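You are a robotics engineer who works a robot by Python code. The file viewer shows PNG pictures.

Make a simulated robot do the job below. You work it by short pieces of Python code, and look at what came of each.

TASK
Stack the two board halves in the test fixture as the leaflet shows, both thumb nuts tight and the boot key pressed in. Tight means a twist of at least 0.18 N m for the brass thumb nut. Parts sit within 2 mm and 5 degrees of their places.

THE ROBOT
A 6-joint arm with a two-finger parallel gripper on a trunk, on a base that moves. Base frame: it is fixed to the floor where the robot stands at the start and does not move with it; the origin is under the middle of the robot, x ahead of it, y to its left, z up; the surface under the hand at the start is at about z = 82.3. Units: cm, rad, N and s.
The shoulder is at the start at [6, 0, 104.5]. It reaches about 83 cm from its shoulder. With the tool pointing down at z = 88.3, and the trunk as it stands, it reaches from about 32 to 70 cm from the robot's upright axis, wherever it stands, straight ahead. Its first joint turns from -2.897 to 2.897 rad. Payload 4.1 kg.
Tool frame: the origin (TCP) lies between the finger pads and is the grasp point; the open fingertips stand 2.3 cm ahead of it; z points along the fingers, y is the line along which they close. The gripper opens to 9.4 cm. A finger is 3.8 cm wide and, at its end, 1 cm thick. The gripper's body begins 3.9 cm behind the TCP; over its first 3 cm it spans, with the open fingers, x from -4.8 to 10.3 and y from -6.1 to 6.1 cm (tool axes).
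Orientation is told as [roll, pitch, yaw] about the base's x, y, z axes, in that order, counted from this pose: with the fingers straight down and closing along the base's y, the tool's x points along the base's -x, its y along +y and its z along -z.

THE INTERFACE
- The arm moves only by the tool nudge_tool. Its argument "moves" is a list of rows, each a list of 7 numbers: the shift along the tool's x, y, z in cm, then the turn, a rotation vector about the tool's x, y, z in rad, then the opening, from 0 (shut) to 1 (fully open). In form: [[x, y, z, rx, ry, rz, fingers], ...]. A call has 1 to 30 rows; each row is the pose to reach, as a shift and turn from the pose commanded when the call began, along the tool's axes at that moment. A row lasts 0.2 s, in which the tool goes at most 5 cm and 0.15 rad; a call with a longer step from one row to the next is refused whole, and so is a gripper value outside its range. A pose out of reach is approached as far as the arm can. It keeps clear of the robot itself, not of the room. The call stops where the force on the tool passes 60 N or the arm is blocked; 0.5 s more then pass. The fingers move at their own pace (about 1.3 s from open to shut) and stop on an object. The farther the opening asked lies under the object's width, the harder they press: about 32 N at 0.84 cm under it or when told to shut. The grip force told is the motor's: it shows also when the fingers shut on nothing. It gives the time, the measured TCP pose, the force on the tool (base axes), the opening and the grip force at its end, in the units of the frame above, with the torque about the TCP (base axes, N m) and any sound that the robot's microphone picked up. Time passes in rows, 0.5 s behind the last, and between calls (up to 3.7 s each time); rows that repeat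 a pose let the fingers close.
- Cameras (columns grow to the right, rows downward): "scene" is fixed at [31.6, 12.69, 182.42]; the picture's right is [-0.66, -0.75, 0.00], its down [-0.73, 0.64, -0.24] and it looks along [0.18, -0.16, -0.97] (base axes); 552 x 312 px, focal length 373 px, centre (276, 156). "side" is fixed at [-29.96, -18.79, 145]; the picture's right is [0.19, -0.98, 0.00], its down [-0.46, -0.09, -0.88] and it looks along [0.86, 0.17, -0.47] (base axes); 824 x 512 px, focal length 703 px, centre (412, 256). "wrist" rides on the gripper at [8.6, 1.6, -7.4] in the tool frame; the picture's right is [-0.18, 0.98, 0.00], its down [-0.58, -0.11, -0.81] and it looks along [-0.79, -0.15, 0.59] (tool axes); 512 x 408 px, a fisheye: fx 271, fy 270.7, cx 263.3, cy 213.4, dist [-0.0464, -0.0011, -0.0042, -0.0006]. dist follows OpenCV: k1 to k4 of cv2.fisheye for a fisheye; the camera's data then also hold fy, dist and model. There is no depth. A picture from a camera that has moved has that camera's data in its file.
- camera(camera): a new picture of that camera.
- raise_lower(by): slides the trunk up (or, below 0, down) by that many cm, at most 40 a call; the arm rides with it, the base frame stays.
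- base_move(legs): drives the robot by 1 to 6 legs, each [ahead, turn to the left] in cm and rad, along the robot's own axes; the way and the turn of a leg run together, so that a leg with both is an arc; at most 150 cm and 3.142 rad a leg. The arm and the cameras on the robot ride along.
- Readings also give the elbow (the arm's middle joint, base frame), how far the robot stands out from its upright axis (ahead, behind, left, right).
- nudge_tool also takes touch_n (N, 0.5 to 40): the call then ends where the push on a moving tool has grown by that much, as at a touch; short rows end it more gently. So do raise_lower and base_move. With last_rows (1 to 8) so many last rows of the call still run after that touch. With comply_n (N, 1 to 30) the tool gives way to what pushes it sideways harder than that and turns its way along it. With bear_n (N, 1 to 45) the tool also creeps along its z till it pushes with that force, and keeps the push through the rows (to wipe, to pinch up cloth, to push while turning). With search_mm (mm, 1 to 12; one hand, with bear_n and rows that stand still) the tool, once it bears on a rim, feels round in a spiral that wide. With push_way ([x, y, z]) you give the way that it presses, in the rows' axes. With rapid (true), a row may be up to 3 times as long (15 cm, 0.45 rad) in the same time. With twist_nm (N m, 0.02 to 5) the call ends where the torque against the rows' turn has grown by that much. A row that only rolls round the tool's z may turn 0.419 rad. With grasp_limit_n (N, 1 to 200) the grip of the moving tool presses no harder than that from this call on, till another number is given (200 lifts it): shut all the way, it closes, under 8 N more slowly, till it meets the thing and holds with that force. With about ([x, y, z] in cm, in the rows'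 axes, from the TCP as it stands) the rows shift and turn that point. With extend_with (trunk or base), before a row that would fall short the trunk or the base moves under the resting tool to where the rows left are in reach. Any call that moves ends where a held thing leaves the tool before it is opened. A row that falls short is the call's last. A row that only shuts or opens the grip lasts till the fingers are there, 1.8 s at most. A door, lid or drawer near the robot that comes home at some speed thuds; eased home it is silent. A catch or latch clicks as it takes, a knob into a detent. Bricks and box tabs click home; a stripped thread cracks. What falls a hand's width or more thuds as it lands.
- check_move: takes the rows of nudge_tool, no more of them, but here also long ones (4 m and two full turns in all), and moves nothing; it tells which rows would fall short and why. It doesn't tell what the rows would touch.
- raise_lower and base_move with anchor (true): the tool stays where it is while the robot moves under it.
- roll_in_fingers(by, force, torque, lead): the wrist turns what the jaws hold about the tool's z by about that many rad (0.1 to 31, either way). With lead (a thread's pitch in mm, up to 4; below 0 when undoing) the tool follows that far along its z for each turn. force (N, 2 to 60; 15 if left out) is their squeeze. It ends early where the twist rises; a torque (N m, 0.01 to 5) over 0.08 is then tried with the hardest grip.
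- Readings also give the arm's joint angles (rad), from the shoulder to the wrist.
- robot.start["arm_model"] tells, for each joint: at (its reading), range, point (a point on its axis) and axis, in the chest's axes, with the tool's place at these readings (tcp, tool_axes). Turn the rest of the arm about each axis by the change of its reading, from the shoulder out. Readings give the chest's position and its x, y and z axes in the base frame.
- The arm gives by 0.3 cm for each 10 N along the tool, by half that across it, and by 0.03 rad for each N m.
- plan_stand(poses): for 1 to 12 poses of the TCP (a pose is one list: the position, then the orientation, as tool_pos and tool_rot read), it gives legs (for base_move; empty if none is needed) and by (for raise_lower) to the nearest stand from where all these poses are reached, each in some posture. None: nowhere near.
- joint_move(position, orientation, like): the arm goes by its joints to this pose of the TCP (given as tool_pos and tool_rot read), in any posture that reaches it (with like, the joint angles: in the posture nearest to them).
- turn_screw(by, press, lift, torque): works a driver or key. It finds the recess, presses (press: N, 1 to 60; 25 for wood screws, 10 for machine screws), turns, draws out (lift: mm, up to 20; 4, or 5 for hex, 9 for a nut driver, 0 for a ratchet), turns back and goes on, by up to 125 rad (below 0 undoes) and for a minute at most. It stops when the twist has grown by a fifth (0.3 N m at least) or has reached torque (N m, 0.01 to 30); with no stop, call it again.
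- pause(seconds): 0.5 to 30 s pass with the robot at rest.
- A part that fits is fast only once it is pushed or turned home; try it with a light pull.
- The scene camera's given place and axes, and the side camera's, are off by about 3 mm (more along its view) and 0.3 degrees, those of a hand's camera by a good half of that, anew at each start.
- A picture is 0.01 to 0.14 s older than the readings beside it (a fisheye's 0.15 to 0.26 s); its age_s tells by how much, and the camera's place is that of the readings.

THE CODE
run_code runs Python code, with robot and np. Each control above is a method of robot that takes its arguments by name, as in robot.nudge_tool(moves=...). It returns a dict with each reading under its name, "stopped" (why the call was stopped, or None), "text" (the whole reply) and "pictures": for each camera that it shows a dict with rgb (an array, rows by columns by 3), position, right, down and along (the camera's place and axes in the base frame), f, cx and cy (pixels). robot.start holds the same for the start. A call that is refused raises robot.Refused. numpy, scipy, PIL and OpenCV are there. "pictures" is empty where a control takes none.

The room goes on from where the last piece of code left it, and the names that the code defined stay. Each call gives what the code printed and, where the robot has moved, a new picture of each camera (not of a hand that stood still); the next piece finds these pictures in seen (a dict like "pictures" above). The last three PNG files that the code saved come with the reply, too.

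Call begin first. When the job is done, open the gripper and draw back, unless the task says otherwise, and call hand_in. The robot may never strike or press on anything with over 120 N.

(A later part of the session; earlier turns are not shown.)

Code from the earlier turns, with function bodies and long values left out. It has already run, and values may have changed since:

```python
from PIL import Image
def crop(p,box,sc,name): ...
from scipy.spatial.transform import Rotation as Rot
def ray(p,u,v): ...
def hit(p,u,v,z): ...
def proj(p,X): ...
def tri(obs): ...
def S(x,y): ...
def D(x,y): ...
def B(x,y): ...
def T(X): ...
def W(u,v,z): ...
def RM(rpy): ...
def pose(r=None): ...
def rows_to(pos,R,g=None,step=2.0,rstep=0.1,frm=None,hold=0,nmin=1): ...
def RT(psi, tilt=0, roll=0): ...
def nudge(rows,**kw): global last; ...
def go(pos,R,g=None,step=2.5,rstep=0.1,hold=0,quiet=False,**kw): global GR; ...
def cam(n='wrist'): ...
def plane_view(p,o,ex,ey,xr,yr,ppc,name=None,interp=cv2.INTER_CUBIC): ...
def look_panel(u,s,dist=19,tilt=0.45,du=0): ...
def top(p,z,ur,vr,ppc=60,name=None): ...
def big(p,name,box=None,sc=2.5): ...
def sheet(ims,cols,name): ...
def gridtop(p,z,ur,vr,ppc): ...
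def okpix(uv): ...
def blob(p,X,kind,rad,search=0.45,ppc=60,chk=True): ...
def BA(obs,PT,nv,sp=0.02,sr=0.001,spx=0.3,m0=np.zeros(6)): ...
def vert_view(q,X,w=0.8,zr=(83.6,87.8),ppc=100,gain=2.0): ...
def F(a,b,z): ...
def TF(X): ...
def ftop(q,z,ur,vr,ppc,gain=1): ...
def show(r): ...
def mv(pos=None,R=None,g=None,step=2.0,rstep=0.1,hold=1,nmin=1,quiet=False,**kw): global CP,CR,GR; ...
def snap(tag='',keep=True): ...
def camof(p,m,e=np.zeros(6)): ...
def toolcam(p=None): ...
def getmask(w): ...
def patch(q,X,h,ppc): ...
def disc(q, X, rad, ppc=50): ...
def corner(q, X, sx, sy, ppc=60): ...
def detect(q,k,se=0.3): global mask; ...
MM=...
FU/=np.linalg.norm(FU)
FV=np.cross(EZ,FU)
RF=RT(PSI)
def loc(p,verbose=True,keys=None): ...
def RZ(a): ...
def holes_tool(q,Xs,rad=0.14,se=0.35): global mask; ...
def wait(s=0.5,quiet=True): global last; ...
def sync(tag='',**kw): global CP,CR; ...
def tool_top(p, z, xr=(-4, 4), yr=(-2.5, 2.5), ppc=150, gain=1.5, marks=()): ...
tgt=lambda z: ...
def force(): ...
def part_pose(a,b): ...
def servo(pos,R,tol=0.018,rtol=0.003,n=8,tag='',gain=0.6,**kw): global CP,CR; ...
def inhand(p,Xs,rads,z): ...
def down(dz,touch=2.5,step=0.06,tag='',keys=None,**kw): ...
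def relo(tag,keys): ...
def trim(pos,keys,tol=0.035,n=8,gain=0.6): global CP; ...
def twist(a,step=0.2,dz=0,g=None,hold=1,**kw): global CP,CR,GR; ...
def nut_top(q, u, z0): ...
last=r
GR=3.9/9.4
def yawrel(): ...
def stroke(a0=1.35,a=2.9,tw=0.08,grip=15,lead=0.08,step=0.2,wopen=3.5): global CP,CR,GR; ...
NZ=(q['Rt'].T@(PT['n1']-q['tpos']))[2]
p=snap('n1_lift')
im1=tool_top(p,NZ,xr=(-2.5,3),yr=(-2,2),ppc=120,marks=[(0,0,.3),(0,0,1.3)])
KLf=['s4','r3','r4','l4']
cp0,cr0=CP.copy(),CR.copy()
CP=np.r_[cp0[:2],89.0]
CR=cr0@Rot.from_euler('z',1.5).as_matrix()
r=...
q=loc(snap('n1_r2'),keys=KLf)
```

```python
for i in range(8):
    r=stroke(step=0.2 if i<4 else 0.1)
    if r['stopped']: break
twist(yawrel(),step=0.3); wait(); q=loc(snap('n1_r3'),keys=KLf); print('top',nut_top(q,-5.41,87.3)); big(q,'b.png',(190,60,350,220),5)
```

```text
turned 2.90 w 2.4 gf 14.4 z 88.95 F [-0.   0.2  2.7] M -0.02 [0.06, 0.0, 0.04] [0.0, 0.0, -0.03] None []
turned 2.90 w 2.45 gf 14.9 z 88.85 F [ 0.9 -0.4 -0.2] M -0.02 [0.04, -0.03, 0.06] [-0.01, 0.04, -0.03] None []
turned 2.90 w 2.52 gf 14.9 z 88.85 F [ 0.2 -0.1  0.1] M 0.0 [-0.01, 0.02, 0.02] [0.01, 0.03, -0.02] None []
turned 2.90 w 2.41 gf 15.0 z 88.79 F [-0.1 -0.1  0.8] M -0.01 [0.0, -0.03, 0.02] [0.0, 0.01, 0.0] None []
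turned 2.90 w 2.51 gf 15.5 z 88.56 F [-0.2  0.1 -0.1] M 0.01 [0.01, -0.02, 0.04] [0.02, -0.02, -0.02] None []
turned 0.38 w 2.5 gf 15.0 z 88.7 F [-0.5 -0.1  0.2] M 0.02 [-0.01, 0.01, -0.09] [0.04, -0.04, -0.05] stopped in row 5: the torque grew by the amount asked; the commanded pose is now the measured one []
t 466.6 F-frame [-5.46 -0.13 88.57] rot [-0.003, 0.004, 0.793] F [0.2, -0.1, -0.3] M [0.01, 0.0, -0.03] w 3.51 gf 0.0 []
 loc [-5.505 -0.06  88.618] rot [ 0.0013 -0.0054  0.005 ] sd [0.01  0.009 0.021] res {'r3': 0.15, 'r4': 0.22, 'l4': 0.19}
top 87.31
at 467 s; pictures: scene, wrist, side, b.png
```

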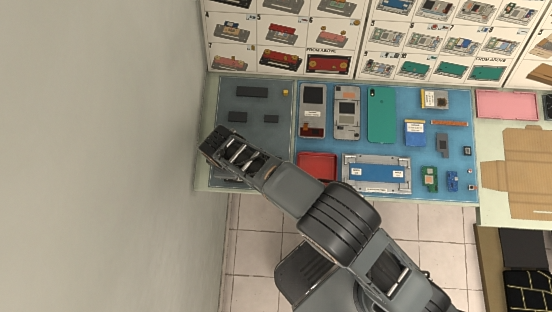

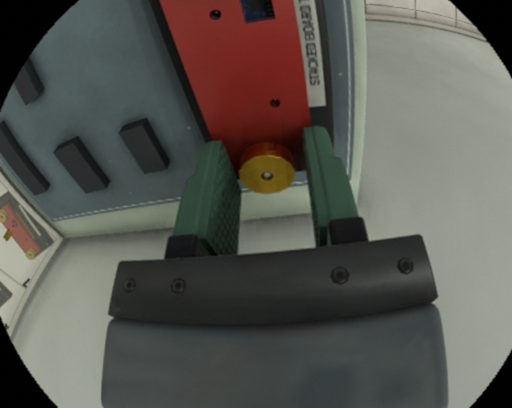

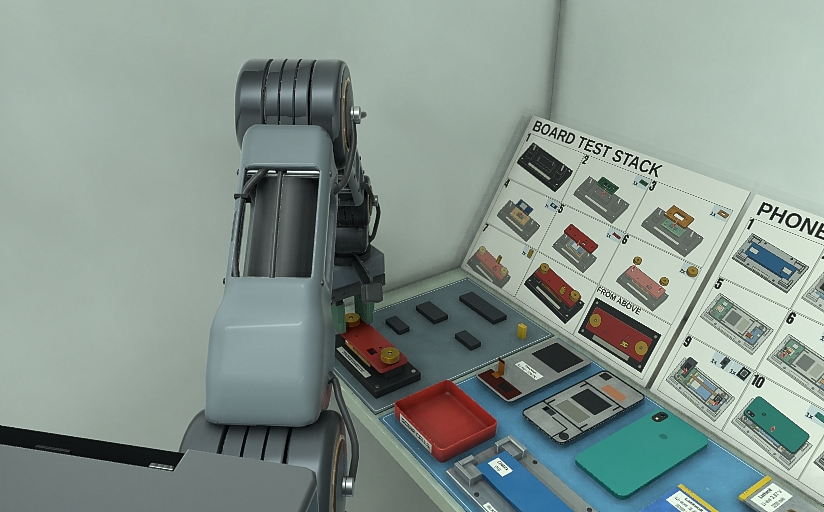

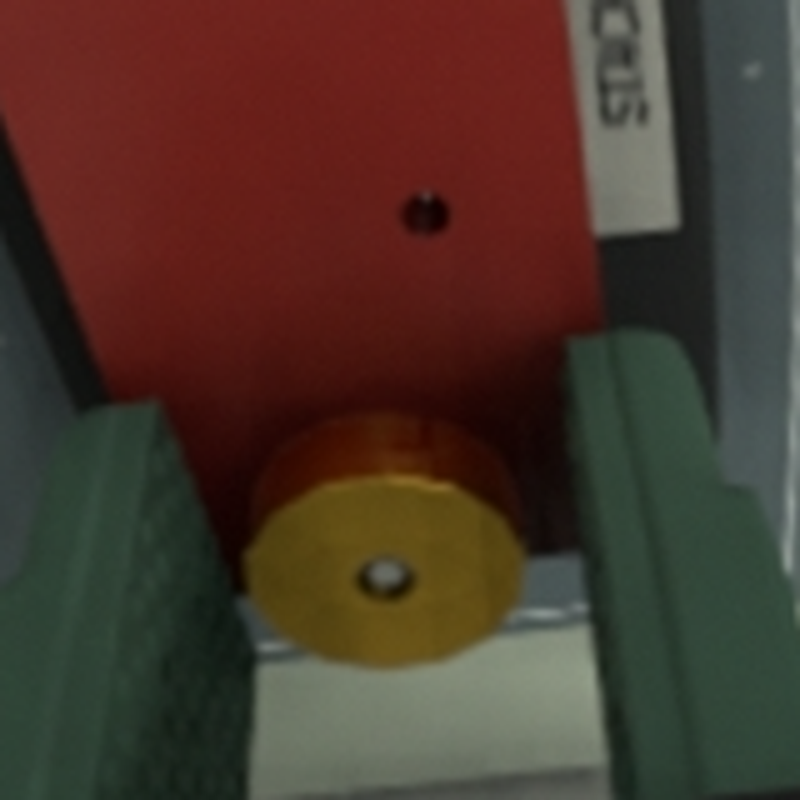

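```python
def tq(n=5):
    ms=[wait(0.5)['ft_torque'][2] for _ in range(n)]; return float(np.mean(ms))
def tighten(target=0.24,da=0.02,nmax=30):
    global CR,GR
    r=nudge([[0,0,0,0,0,0,0]]*3,grasp_limit_n=200); GR=0; show(r)
    b=tq(6); print('start twist %.3f'%b,force()); y0=last['tool_rot'][2]
    for i in range(nmax):
        r=nudge([[0,0,0,0,0,da,0]]); CR=CR@Rot.from_euler('z',da).as_matrix()
        m=tq(4); print(i,'cmd %.3f'%((i+1)*da),'turned %.3f'%(y0-last['tool_rot'][2]),'end',r['ft_torque'][2],'twist %.3f'%m,'w',last['grip_width'],last['gripper_force'],r['stopped'],[l for l in r['text'].split('\n') if 'sound' in l or 'hear' in l])
        if abs(m)>=target or r['stopped']: break
    return m
CP=q['tpos'].copy(); CR=q['Rt'].copy()
mv(F(-5.41,0.04,88.75),RF,quiet=True); q=trim(F(-5.41,0.04,88.75),KLf,tol=0.06,n=4)
m=tighten(target=0.12,nmax=12)
```

```text
err [0.027 0.016 0.066]
t 469.4 F-frame [-5.25  0.05 88.93] rot [0.001, -0.003, 0.789] F [-0.4, 0.4, -0.2] M [-0.01, -0.02, -0.06] w 2.41 gf 32.0 ['mean force: [-0.08, 0.05, 0.08]']
start twist -0.027 [ 0.22 -0.84  0.45]
0 cmd 0.020 turned 0.022 end -0.02 twist -0.048 w 2.37 32.2 None []
1 cmd 0.040 turned 0.041 end -0.06 twist -0.060 w 2.35 32.2 None []
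2 cmd 0.060 turned 0.058 end 0.01 twist -0.028 w 2.33 32.1 None []
3 cmd 0.080 turned 0.078 end 0.07 twist -0.003 w 2.33 32.2 None []
4 cmd 0.100 turned 0.097 end 0.09 twist 0.028 w 2.32 31.8 None []
5 cmd 0.120 turned 0.116 end 0.07 twist 0.030 w 2.32 32.0 None []
6 cmd 0.140 turned 0.138 end 0.1 twist 0.025 w 2.32 31.5 None []
7 cmd 0.160 turned 0.159 end 0.06 twist 0.013 w 2.32 32.3 None []
8 cmd 0.180 turned 0.175 end 0.07 twist 0.048 w 2.32 32.0 None []
9 cmd 0.200 turned 0.201 end 0.11 twist 0.050 w 2.32 32.3 None []
10 cmd 0.220 turned 0.217 end 0.1 twist 0.028 w 2.32 32.6 None []
11 cmd 0.240 turned 0.234 end 0.09 twist 0.035 w 2.32 32.3 None []
at 503 s; pictures: scene, wrist, side
```

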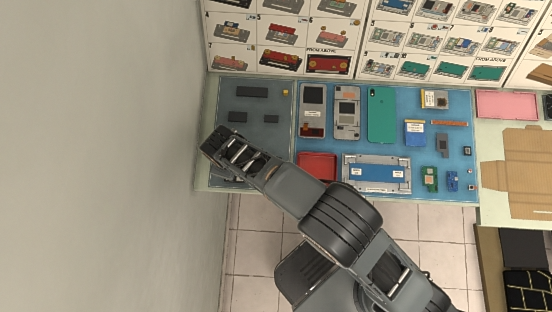

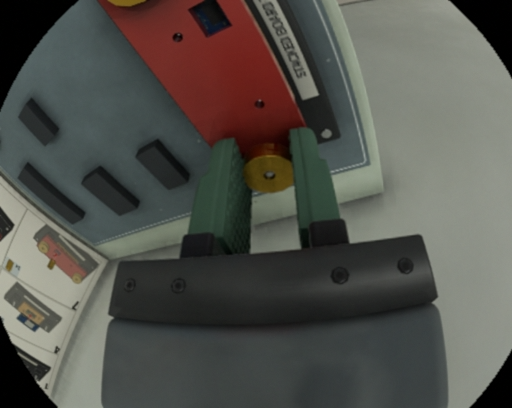

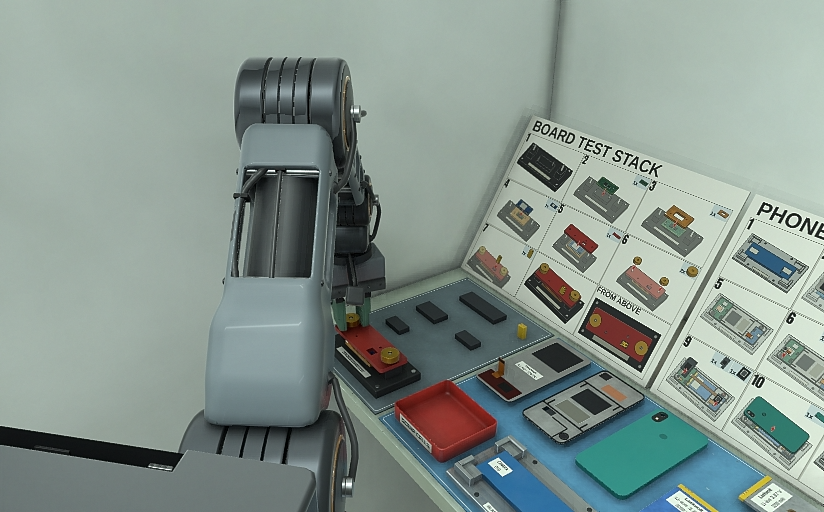

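```python
def tturn(tw,a=0.45,step=0.015):
    global CR
    b=tq(3); y0=last['tool_rot'][2]; n=int(round(a/step))
    r=nudge([[0,0,0,0,0,step*(i+1),0] for i in range(n)],twist_nm=tw)
    d=(y0-r['tool_rot'][2]); CR=CR@Rot.from_euler('z',d).as_matrix()
    ms=[wait(0.5)['ft_torque'][2] for _ in range(3)]
    print('limit',tw,'base %.3f'%b,'turned %.3f'%d,'yaw',r['tool_rot'][2],'end',r['ft_torque'],ms,'w',r['grip_width'],'F',r['wrist_force'],r['stopped'],[l for l in r['text'].split('\n') if 'sound' in l or 'hear' in l])
    return r
r=tturn(0.12)
r=tturn(0.15)
p=snap('',False); Image.fromarray(tool_top(p,1.38,xr=(-2.5,3),yr=(-2,2),ppc=150)).save('a.png')
```

```text
limit 0.12 base 0.017 turned 0.449 yaw 0.106 end [0.05, -0.01, 0.1] [0.07, 0.06, 0.04] w 2.32 F [-2.8, 1.5, 0.7] None []
limit 0.15 base 0.030 turned 0.444 yaw -0.34 end [0.04, 0.04, 0.13] [0.08, 0.05, 0.08] w 2.32 F [-2.2, 1.6, 0.2] None []
at 531 s; pictures: scene, wrist, side, a.png
```

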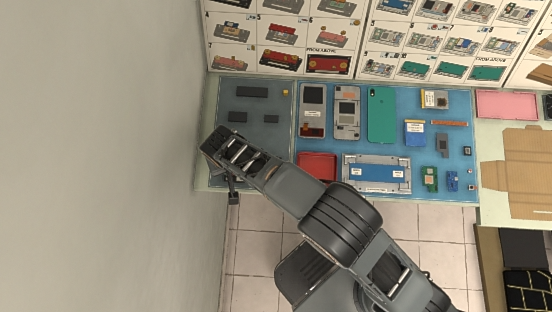

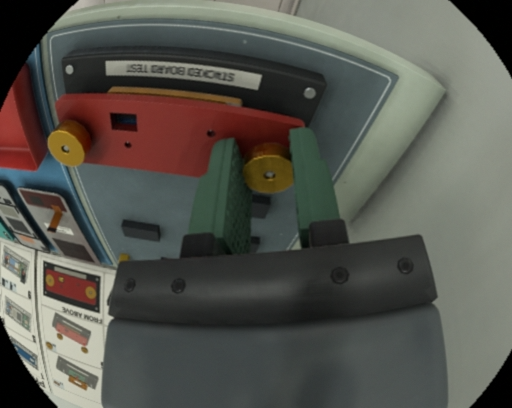

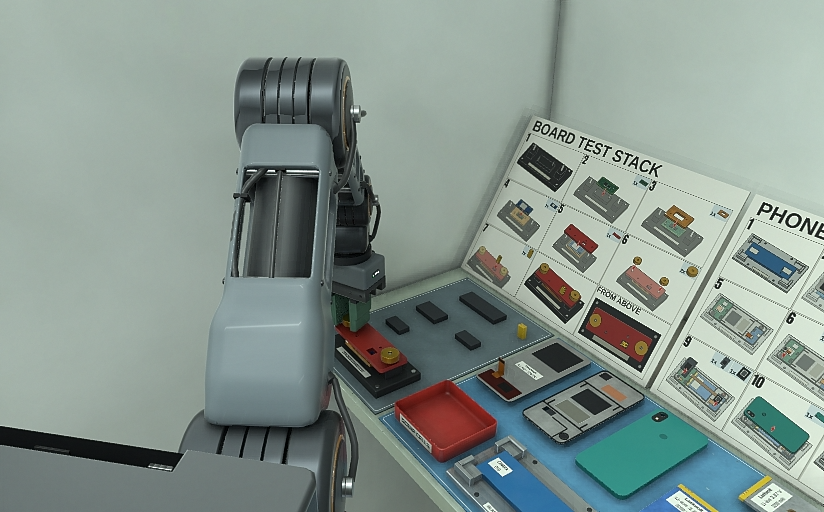

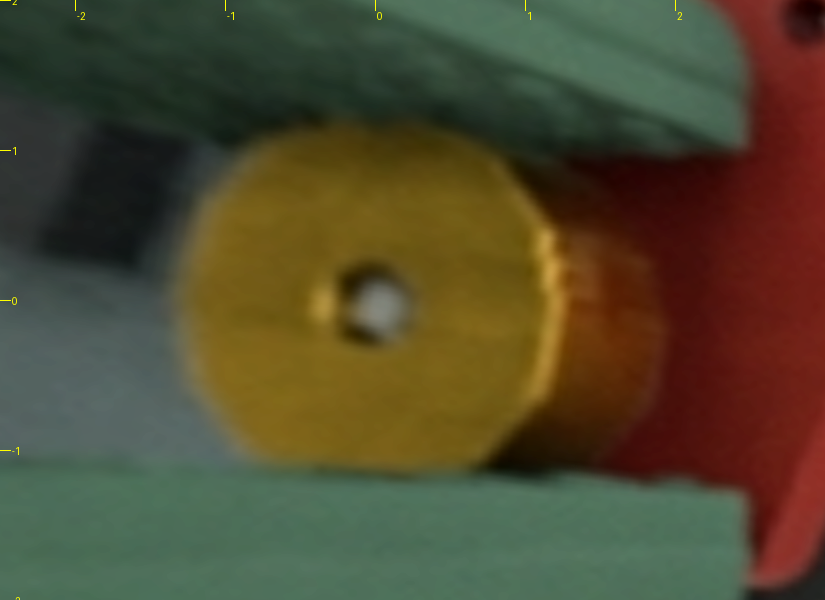

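```python
def regrip(back):
    global CR,GR
    nudge([[0,0,0,0,0,0,3.5/9.4]]*2); GR=3.5/9.4
    twist(-back,step=0.3)
    r=nudge([[0,0,0,0,0,0,0]]*3,grasp_limit_n=200); GR=0; show(r)
mv(CP-0.04*FV,quiet=True)
regrip(3*np.pi/4)
for i in range(4):
    r=tturn(0.2,a=0.3,step=0.02)
    if r['stopped'] or r['ft_torque'][2]>0.22: break
```

```text
t 534.5 F-frame [-5.21  0.03 88.76] rot [-0.005, 0.0, 2.007] F [0.8, -0.2, -1.0] M [-0.03, -0.02, 0.01] w 3.49 gf 0.0 []
t 535.9 F-frame [-5.34  0.15 88.61] rot [-0.008, -0.001, 2.011] F [2.9, 0.6, 0.3] M [0.03, -0.05, 0.0] w 2.31 gf 32.0 ['mean force: [1.65, 0.5, -0.16]']
limit 0.2 base 0.010 turned 0.297 yaw 1.714 end [0.0, 0.07, 0.14] [0.07, 0.06, 0.03] w 2.31 F [2.2, -1.5, -0.5] None []
limit 0.2 base 0.047 turned 0.297 yaw 1.411 end [-0.03, -0.02, 0.17] [0.07, 0.11, 0.07] w 2.31 F [0.3, -1.2, 0.4] None []
limit 0.2 base 0.050 turned 0.289 yaw 1.117 end [-0.03, 0.0, 0.24] [0.09, 0.06, 0.08] w 2.31 F [-0.1, -0.6, 0.1] None []
at 561 s; pictures: scene, wrist, side
```

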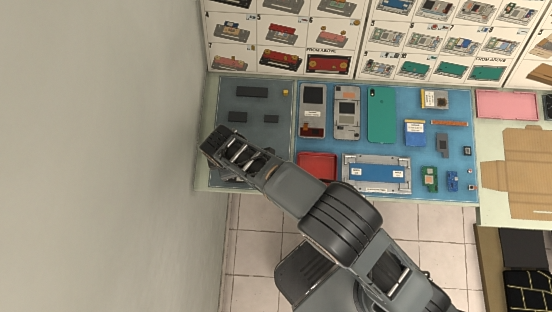

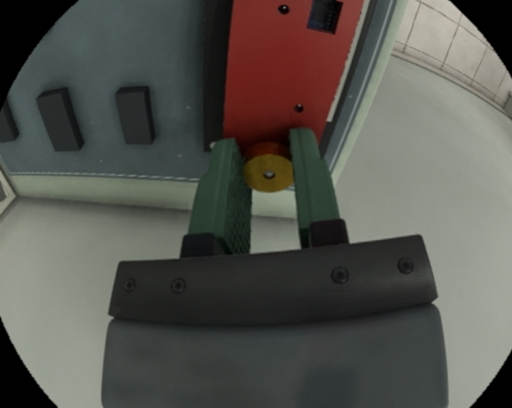

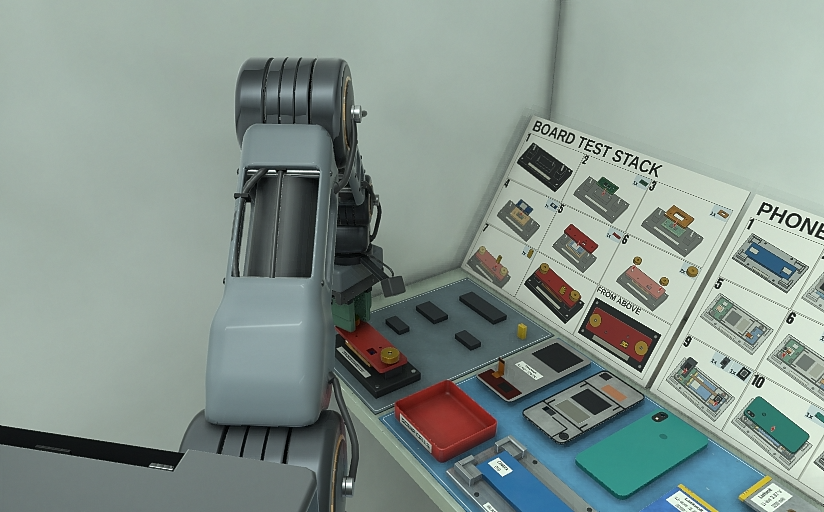

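```python
nudge([[0,0,0,0,0,0,3.6/9.4]]*2); GR=3.6/9.4
twist(yawrel(),step=0.3); q=sync('',keys=KLf)
mv(F(-5.41,0.04,91.3),RF,step=1,quiet=True)
mv(F(5.41,0.04,91.3),RF,quiet=True)
KR=['s1','s2','l2']
mv(F(5.41,0.04,90.2),RF,quiet=True); q=sync('',keys=KR)
mv(F(5.41,0.04,88.75),RF,step=0.3,touch_n=4,quiet=True); q=trim(F(5.41,0.04,88.75),['s1','s2'],tol=0.06,n=4); print('top',nut_top(q,5.41,87.3))
CP=q['tpos'].copy(); CR=q['Rt'].copy()
regrip(1.3)
for i in range(6):
    r=tturn(0.2,a=0.35,step=0.025)
    if r['stopped'] or r['ft_torque'][2]>0.2: break
```

```text
t 562.9 F-frame [-5.26 -0.04 88.67] rot [-0.007, -0.004, 0.762] F [-0.2, -0.3, 0.8] M [-0.01, 0.05, -0.01] w 3.6 gf 0.1 []
 loc [-5.353  0.024 88.763] rot [ 0.006   0.0056 -0.0271] sd [0.01  0.008 0.02 ] res {'r3': 0.14, 'r4': 0.06, 'l4': 0.17}
 loc [ 5.452 -0.002 90.235] rot [-0.001  -0.0043 -0.0016] sd [0.017 0.015 0.033] res {'s1': 0.12, 's2': 0.16}
 err [ 0.066 -0.023 -0.007]
 err [-0.062 -0.024 -0.026]
 err [-0.047 -0.026 -0.011]
top 87.31
t 573.6 F-frame [ 5.34  0.27 88.78] rot [0.005, -0.004, 2.097] F [0.2, -0.1, 0.7] M [0.0, -0.01, -0.02] w 3.52 gf 0.0 []
t 575.0 F-frame [ 5.36  0.26 88.78] rot [0.005, -0.005, 2.097] F [-0.9, 0.5, 1.0] M [0.0, 0.03, 0.01] w 2.41 gf 31.8 ['mean force: [-0.26, -0.09, 0.0]']
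limit 0.2 base 0.027 turned 0.348 yaw 1.749 end [0.0, -0.02, 0.05] [0.06, 0.05, 0.02] w 2.41 F [-1.2, -1.2, 0.9] None []
limit 0.2 base 0.030 turned 0.345 yaw 1.404 end [-0.01, 0.0, 0.15] [0.05, 0.04, 0.06] w 2.41 F [-0.8, 0.2, -0.6] None []
limit 0.2 base 0.047 turned 0.343 yaw 1.056 end [0.01, 0.01, 0.18] [0.11, 0.05, 0.07] w 2.41 F [-5.4, 0.5, 0.5] None []
limit 0.2 base 0.050 turned 0.347 yaw 0.702 end [-0.14, 0.09, 0.21] [0.12, 0.06, 0.09] w 2.41 F [-3.7, -0.4, -0.1] None []
at 605 s; pictures: scene, wrist, side
```

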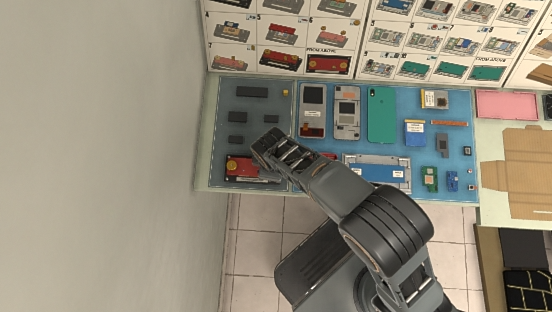

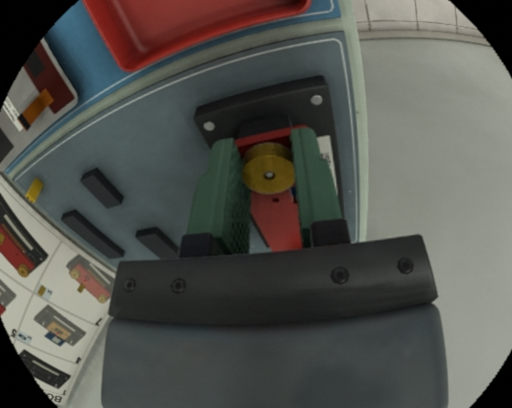

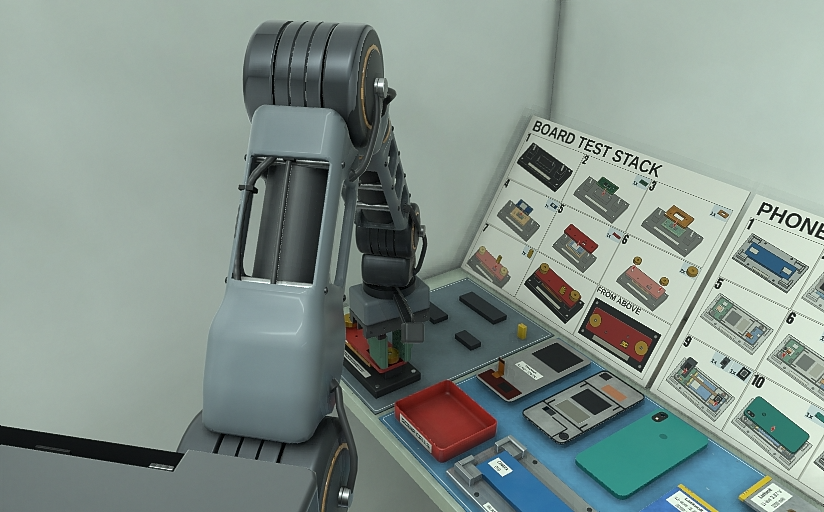

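```python
def relieve():
    f=np.array(wait(0.8)['mean force']); d=np.r_[f[:2]*0.015,f[2]*0.02]; mv(CP+d,quiet=True); print('force',f,'->',wait(0.8)['mean force'])
def finish(target=0.26,nmax=14,a=0.08):
    global CR
    vals=[]
    for i in range(nmax):
        y0=last['tool_rot'][2]
        r=nudge([[0,0,0,0,0,a*(j+1)/4,0] for j in range(4)],twist_nm=0.38); d=y0-r['tool_rot'][2]; CR=CR@Rot.from_euler('z',d).as_matrix()
        vals.append(r['ft_torque'][2]); print(i,'turned %.3f'%d,'yaw',r['tool_rot'][2],'M',r['ft_torque'],'F',r['wrist_force'],'w',r['grip_width'],r['stopped'],[l for l in r['text'].split('\n') if 'sound' in l or 'hear' in l])
        if r['stopped'] or (len(vals)>=3 and np.mean(vals[-3:])>=target) or vals[-1]>0.36: break
    return vals
relieve()
p0=snap('',False)
v=finish()
p1=snap('',False)
sheet([tool_top(p,1.38,xr=(-2,2.5),yr=(-2,2),ppc=150) for p in(p0,p1)],2,'a.png')
```

```text
force [-4.36 -0.64 -0.26] -> [-5.01, -0.69, -0.01]
0 turned 0.081 yaw 0.614 M [0.0, -0.02, 0.08] F [-0.3, 0.6, 0.2] w 2.41 None []
1 turned 0.068 yaw 0.546 M [0.04, -0.01, 0.17] F [-0.6, -0.7, -3.7] w 2.41 None []
2 turned 0.082 yaw 0.464 M [-0.01, -0.03, 0.24] F [-0.8, -0.6, -4.0] w 2.41 None []
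3 turned 0.080 yaw 0.384 M [-0.08, -0.02, 0.21] F [-1.8, -0.1, -3.0] w 2.41 None []
4 turned 0.079 yaw 0.305 M [0.0, -0.01, 0.24] F [-2.3, 0.1, -3.3] w 2.41 None []
5 turned 0.085 yaw 0.22 M [0.02, 0.01, 0.21] F [-0.9, -0.4, -1.1] w 2.41 None []
6 turned 0.076 yaw 0.144 M [0.03, 0.0, 0.29] F [-2.9, 1.2, -0.1] w 2.41 None []
7 turned 0.077 yaw 0.067 M [-0.13, 0.14, 0.25] F [-3.1, 2.8, -0.7] w 2.41 None []
8 turned 0.079 yaw -0.012 M [-0.03, 0.03, 0.25] F [-0.6, 0.3, 0.2] w 2.41 None []
at 617 s; pictures: scene, wrist, side, a.png
```

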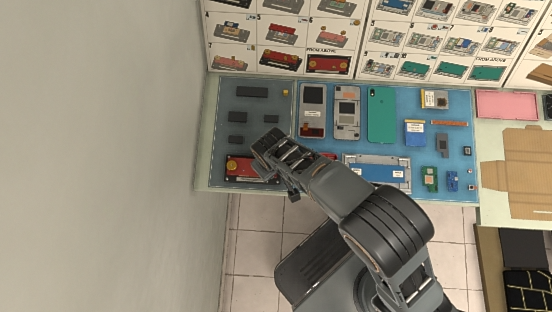

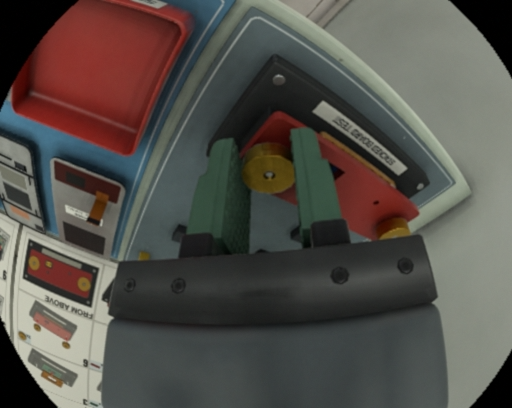

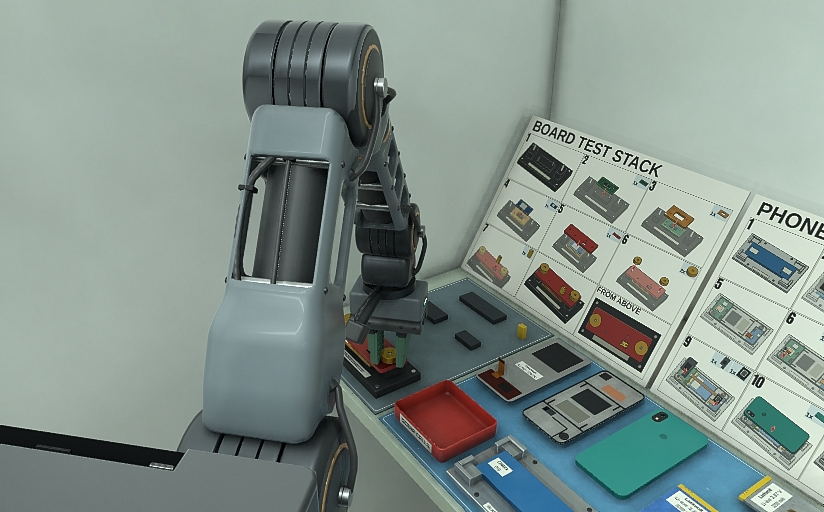

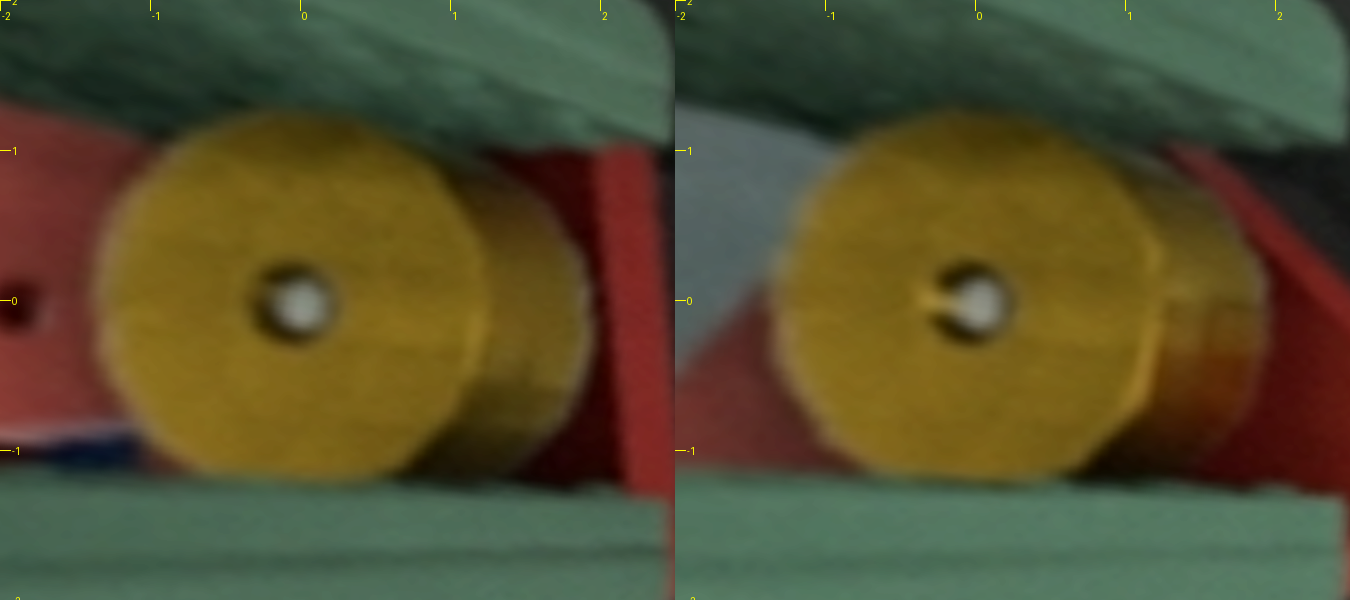

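```python
nudge([[0,0,0,0,0,0,3.6/9.4]]*2); GR=3.6/9.4
CP,CR=pose(wait())
mv(CP+[0,0,2.6],step=1,quiet=True)
mv(F(5.41,0.04,91.3),RF,quiet=True,rstep=0.12)
mv(F(-5.41,0.04,91.3),RF,quiet=True)
mv(F(-5.41,0.04,90.2),RF,quiet=True); q=sync('',keys=KLf)
mv(F(-5.41,0.04,88.72),RF,step=0.3,touch_n=4,quiet=True); q=trim(F(-5.41,0.04,88.72),KLf,tol=0.06,n=4); print('top',nut_top(q,-5.41,87.3))
CP=q['tpos'].copy(); CR=q['Rt'].copy()
regrip(1.117-0.793+np.pi/4)
relieve()
p0=snap('',False)
v=finish(nmax=22)
p1=snap('',False)
sheet([tool_top(p,1.38,xr=(-2,2.5),yr=(-2,2),ppc=150) for p in(p0,p1)],2,'a.png')
```

```text
loc [-5.332 -0.117 90.271] rot [ 0.0024 -0.0002 -0.001 ] sd [0.01  0.009 0.025] res {'r3': 0.28, 'r4': 0.09, 'l4': 0.19}
 err [-0.038  0.032 -0.039]
top 87.31
t 629.7 F-frame [-5.49  0.12 88.79] rot [-0.001, 0.001, 1.905] F [-0.2, -0.1, -0.2] M [0.02, -0.06, 0.05] w 3.54 gf 0.1 []
t 631.1 F-frame [-5.38  0.14 88.8 ] rot [0.001, -0.002, 1.906] F [-3.0, -1.0, -0.4] M [-0.02, 0.03, -0.03] w 2.32 gf 32.1 ['mean force: [-1.85, -0.59, 0.1]']
force [-3.17 -1.31  0.21] -> [0.01, 0.09, 0.14]
0 turned 0.077 yaw 1.829 M [0.01, -0.02, 0.19] F [0.0, -0.6, 0.9] w 2.32 None []
1 turned 0.075 yaw 1.754 M [0.04, -0.01, 0.25] F [-2.4, 1.6, 0.6] w 2.32 None []
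2 turned 0.083 yaw 1.671 M [0.05, -0.02, 0.21] F [-3.1, 0.4, 0.2] w 2.32 None []
3 turned 0.078 yaw 1.593 M [0.01, -0.03, 0.18] F [0.5, -0.4, -0.6] w 2.32 None []
4 turned 0.080 yaw 1.513 M [0.02, 0.02, 0.23] F [-0.8, 0.3, -0.1] w 2.32 None []
5 turned 0.078 yaw 1.435 M [-0.01, -0.03, 0.25] F [-3.3, 1.6, 0.1] w 2.32 None []
6 turned 0.080 yaw 1.355 M [0.02, 0.02, 0.21] F [-3.9, 0.6, 2.4] w 2.32 None []
7 turned 0.082 yaw 1.273 M [-0.03, 0.02, 0.32] F [-4.5, -0.8, 0.4] w 2.32 None []
at 642 s; pictures: scene, wrist, side, a.png
```

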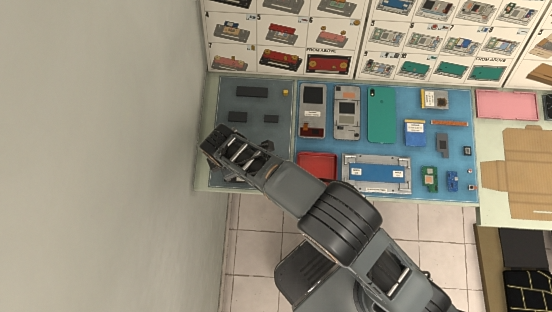

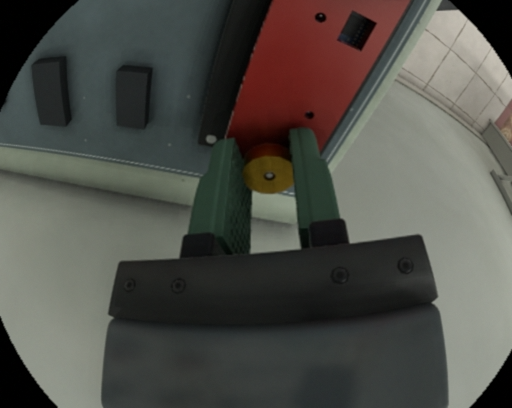

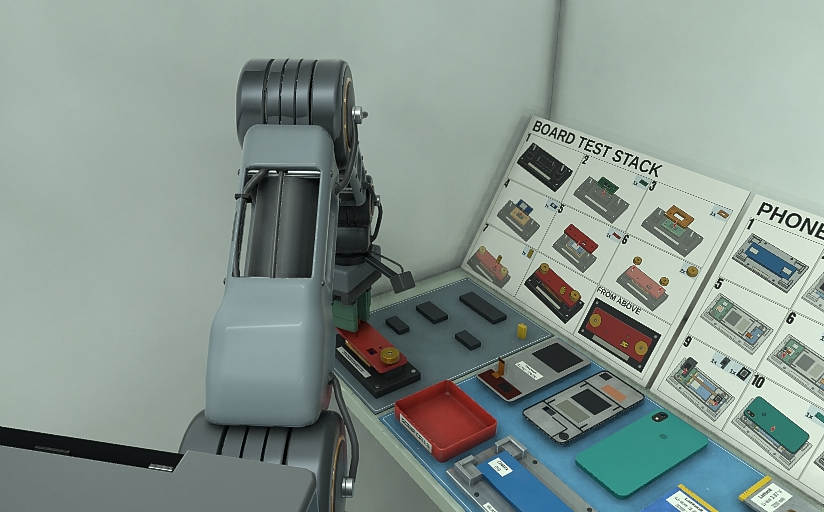

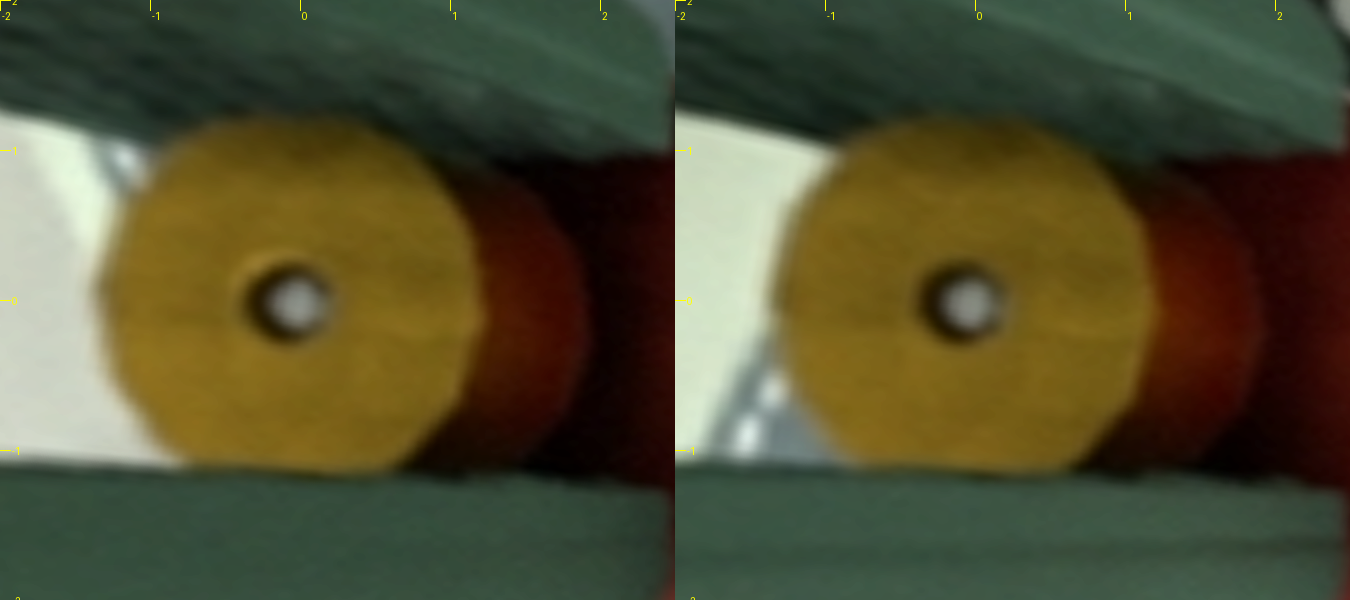

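```python
relieve()
v=finish(target=0.25,nmax=4,a=0.07)
nudge([[0,0,0,0,0,0,3.6/9.4]]*2); GR=3.6/9.4
CP,CR=pose(wait())
mv(CP+[0,0,2.8],step=1,quiet=True)
mv(F(-5.41,0.04,91.5),RF,quiet=True,rstep=0.12)
mv(F(1.5,-1,91),RF,quiet=True); qA=sync('winA',keys=['s1','s2','l2','r3','r4']); big(qA,'a.png')
mv(F(-3,-0.5,91.5),RF,quiet=True); qB=sync('winB',keys=['s4','l2','l4','r3','r4'])
mv(F(2.2,3,91),RT(0),quiet=True,rstep=0.12); qC=sync('winC',keys=['s1','s4','l1','l2','l3','l4','r3','r4'])
sheet([ftop(q,z,(0.5,4),(-2.5,1),130,2.0) for z in(86.06,85.35) for q in(qA,qB,qC)],3,'b.png')
```

```text
force [-4.56 -0.35  0.38] -> [-2.7, 1.5, -0.04]
0 turned 0.062 yaw 1.203 M [-0.01, -0.01, 0.25] F [-2.8, 1.8, -0.5] w 2.32 None []
1 turned 0.071 yaw 1.132 M [0.0, 0.08, 0.29] F [0.4, -0.7, 0.7] w 2.32 None []
2 turned 0.065 yaw 1.067 M [0.04, -0.05, 0.34] F [0.2, 0.0, 0.2] w 2.32 None []
 loc [ 1.466 -1.04  90.981] rot [0.0027 0.0002 0.0025] sd [0.011 0.009 0.017] res {'s1': 0.1, 's2': 0.11, 'l2': 0.07, 'r3': 0.28, 'r4': 0.2}
 loc [-2.998 -0.417 91.467] rot [0.0025 0.0009 0.0016] sd [0.015 0.012 0.031] res {'l4': 0.09, 'r3': 0.38, 'r4': 0.18}
 loc [ 2.266  2.894 91.041] rot [ 0.0004 -0.0003 -1.579 ] sd [0.008 0.008 0.013] res {'s1': 0.05, 's4': 0.26, 'l1': 0.18, 'l2': 0.13, 'l3': 0.17, 'l4': 0.09, 'r3': 0.13, 'r4': 0.18}
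at 658 s; pictures: scene, wrist, side, a.png, b.png
```

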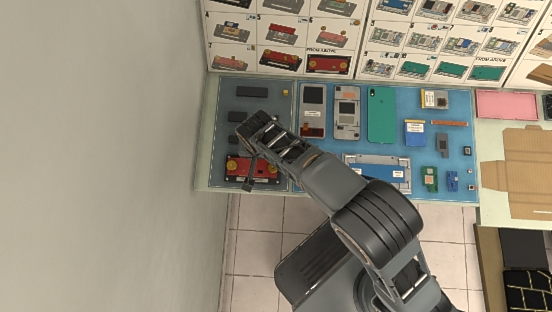

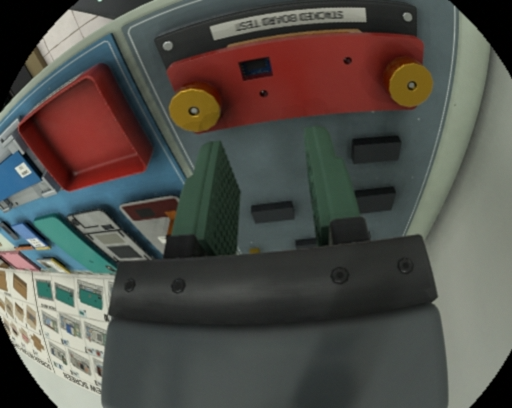

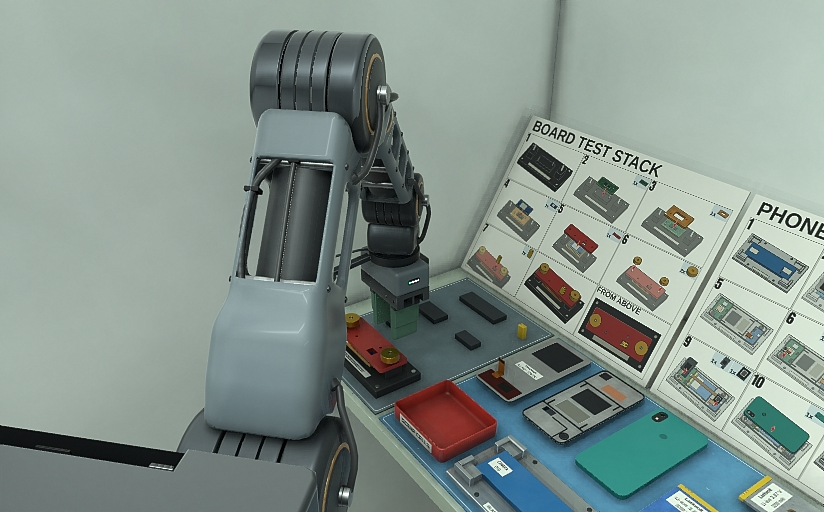

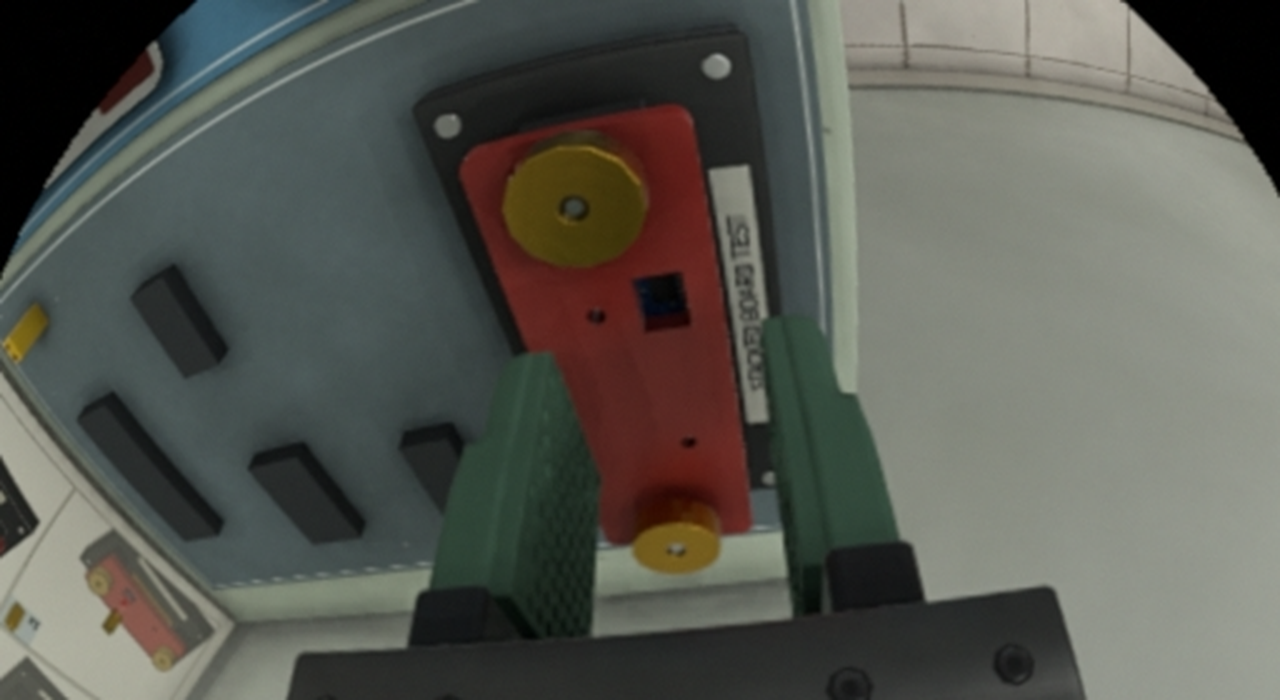

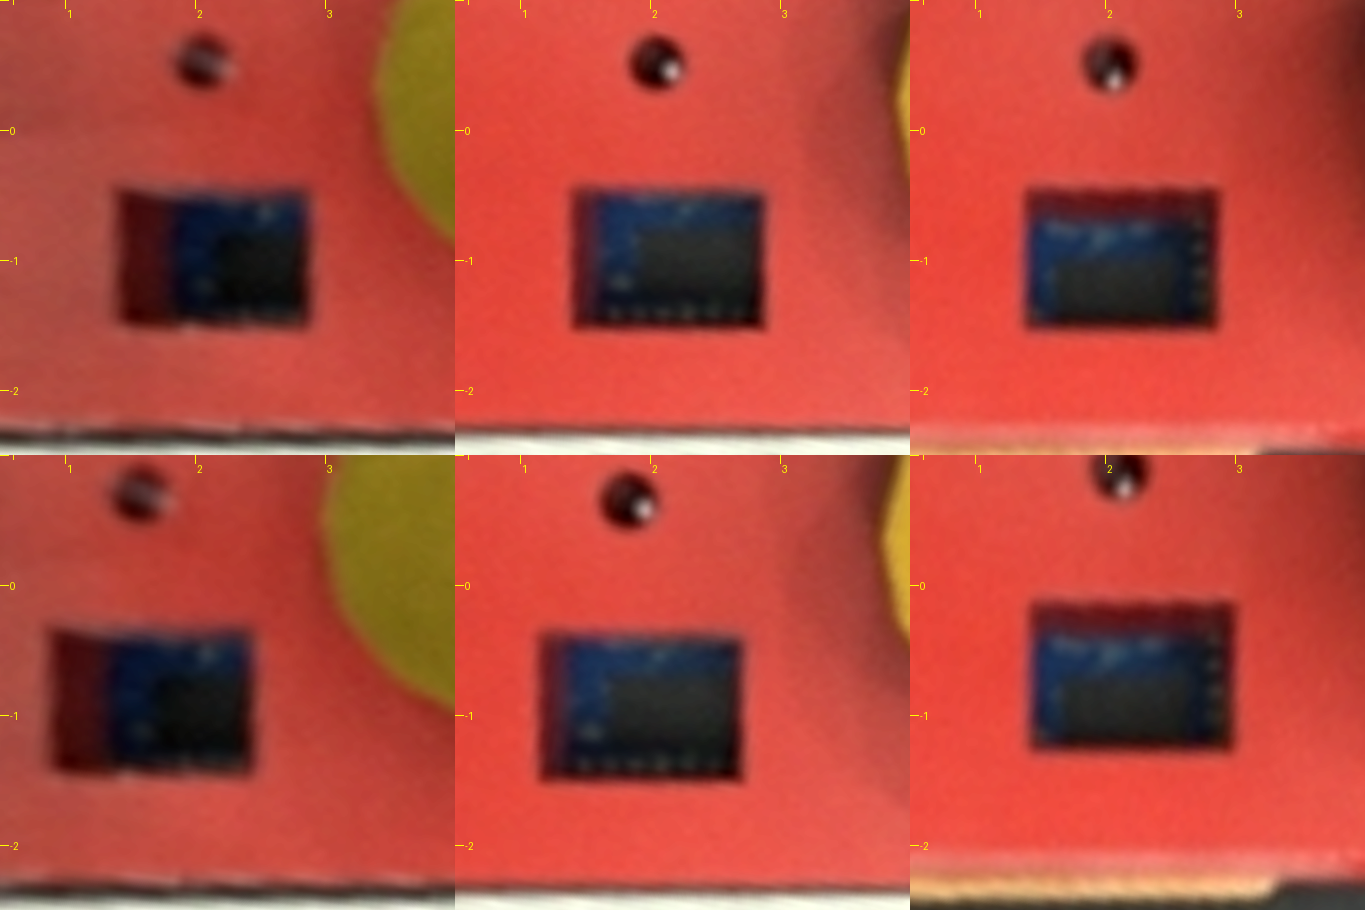

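```python
KEY=F(7.585,22.88,84.51); KX=0.65
mv(F(4,10,92),RF,g=2.2/9.4,quiet=True,rstep=0.12)
mv(KEY-KX*FU+0.03*FV+[0,0,6],RF,quiet=True)
mv(KEY-KX*FU+0.03*FV+[0,0,3.4],RF,quiet=True); wait(); p=snap('k_hover'); q=camof(p,MM); print(TF(q['tpos']))
big(q,'a.png')
Image.fromarray(ftop(q,84.51,(6,9.5),(21.5,24.5),200,1.2)).save('b.png')
```

```text
[ 6.77667252 22.9644549  87.78261691]
at 665 s; pictures: scene, wrist, side, a.png, b.png
```

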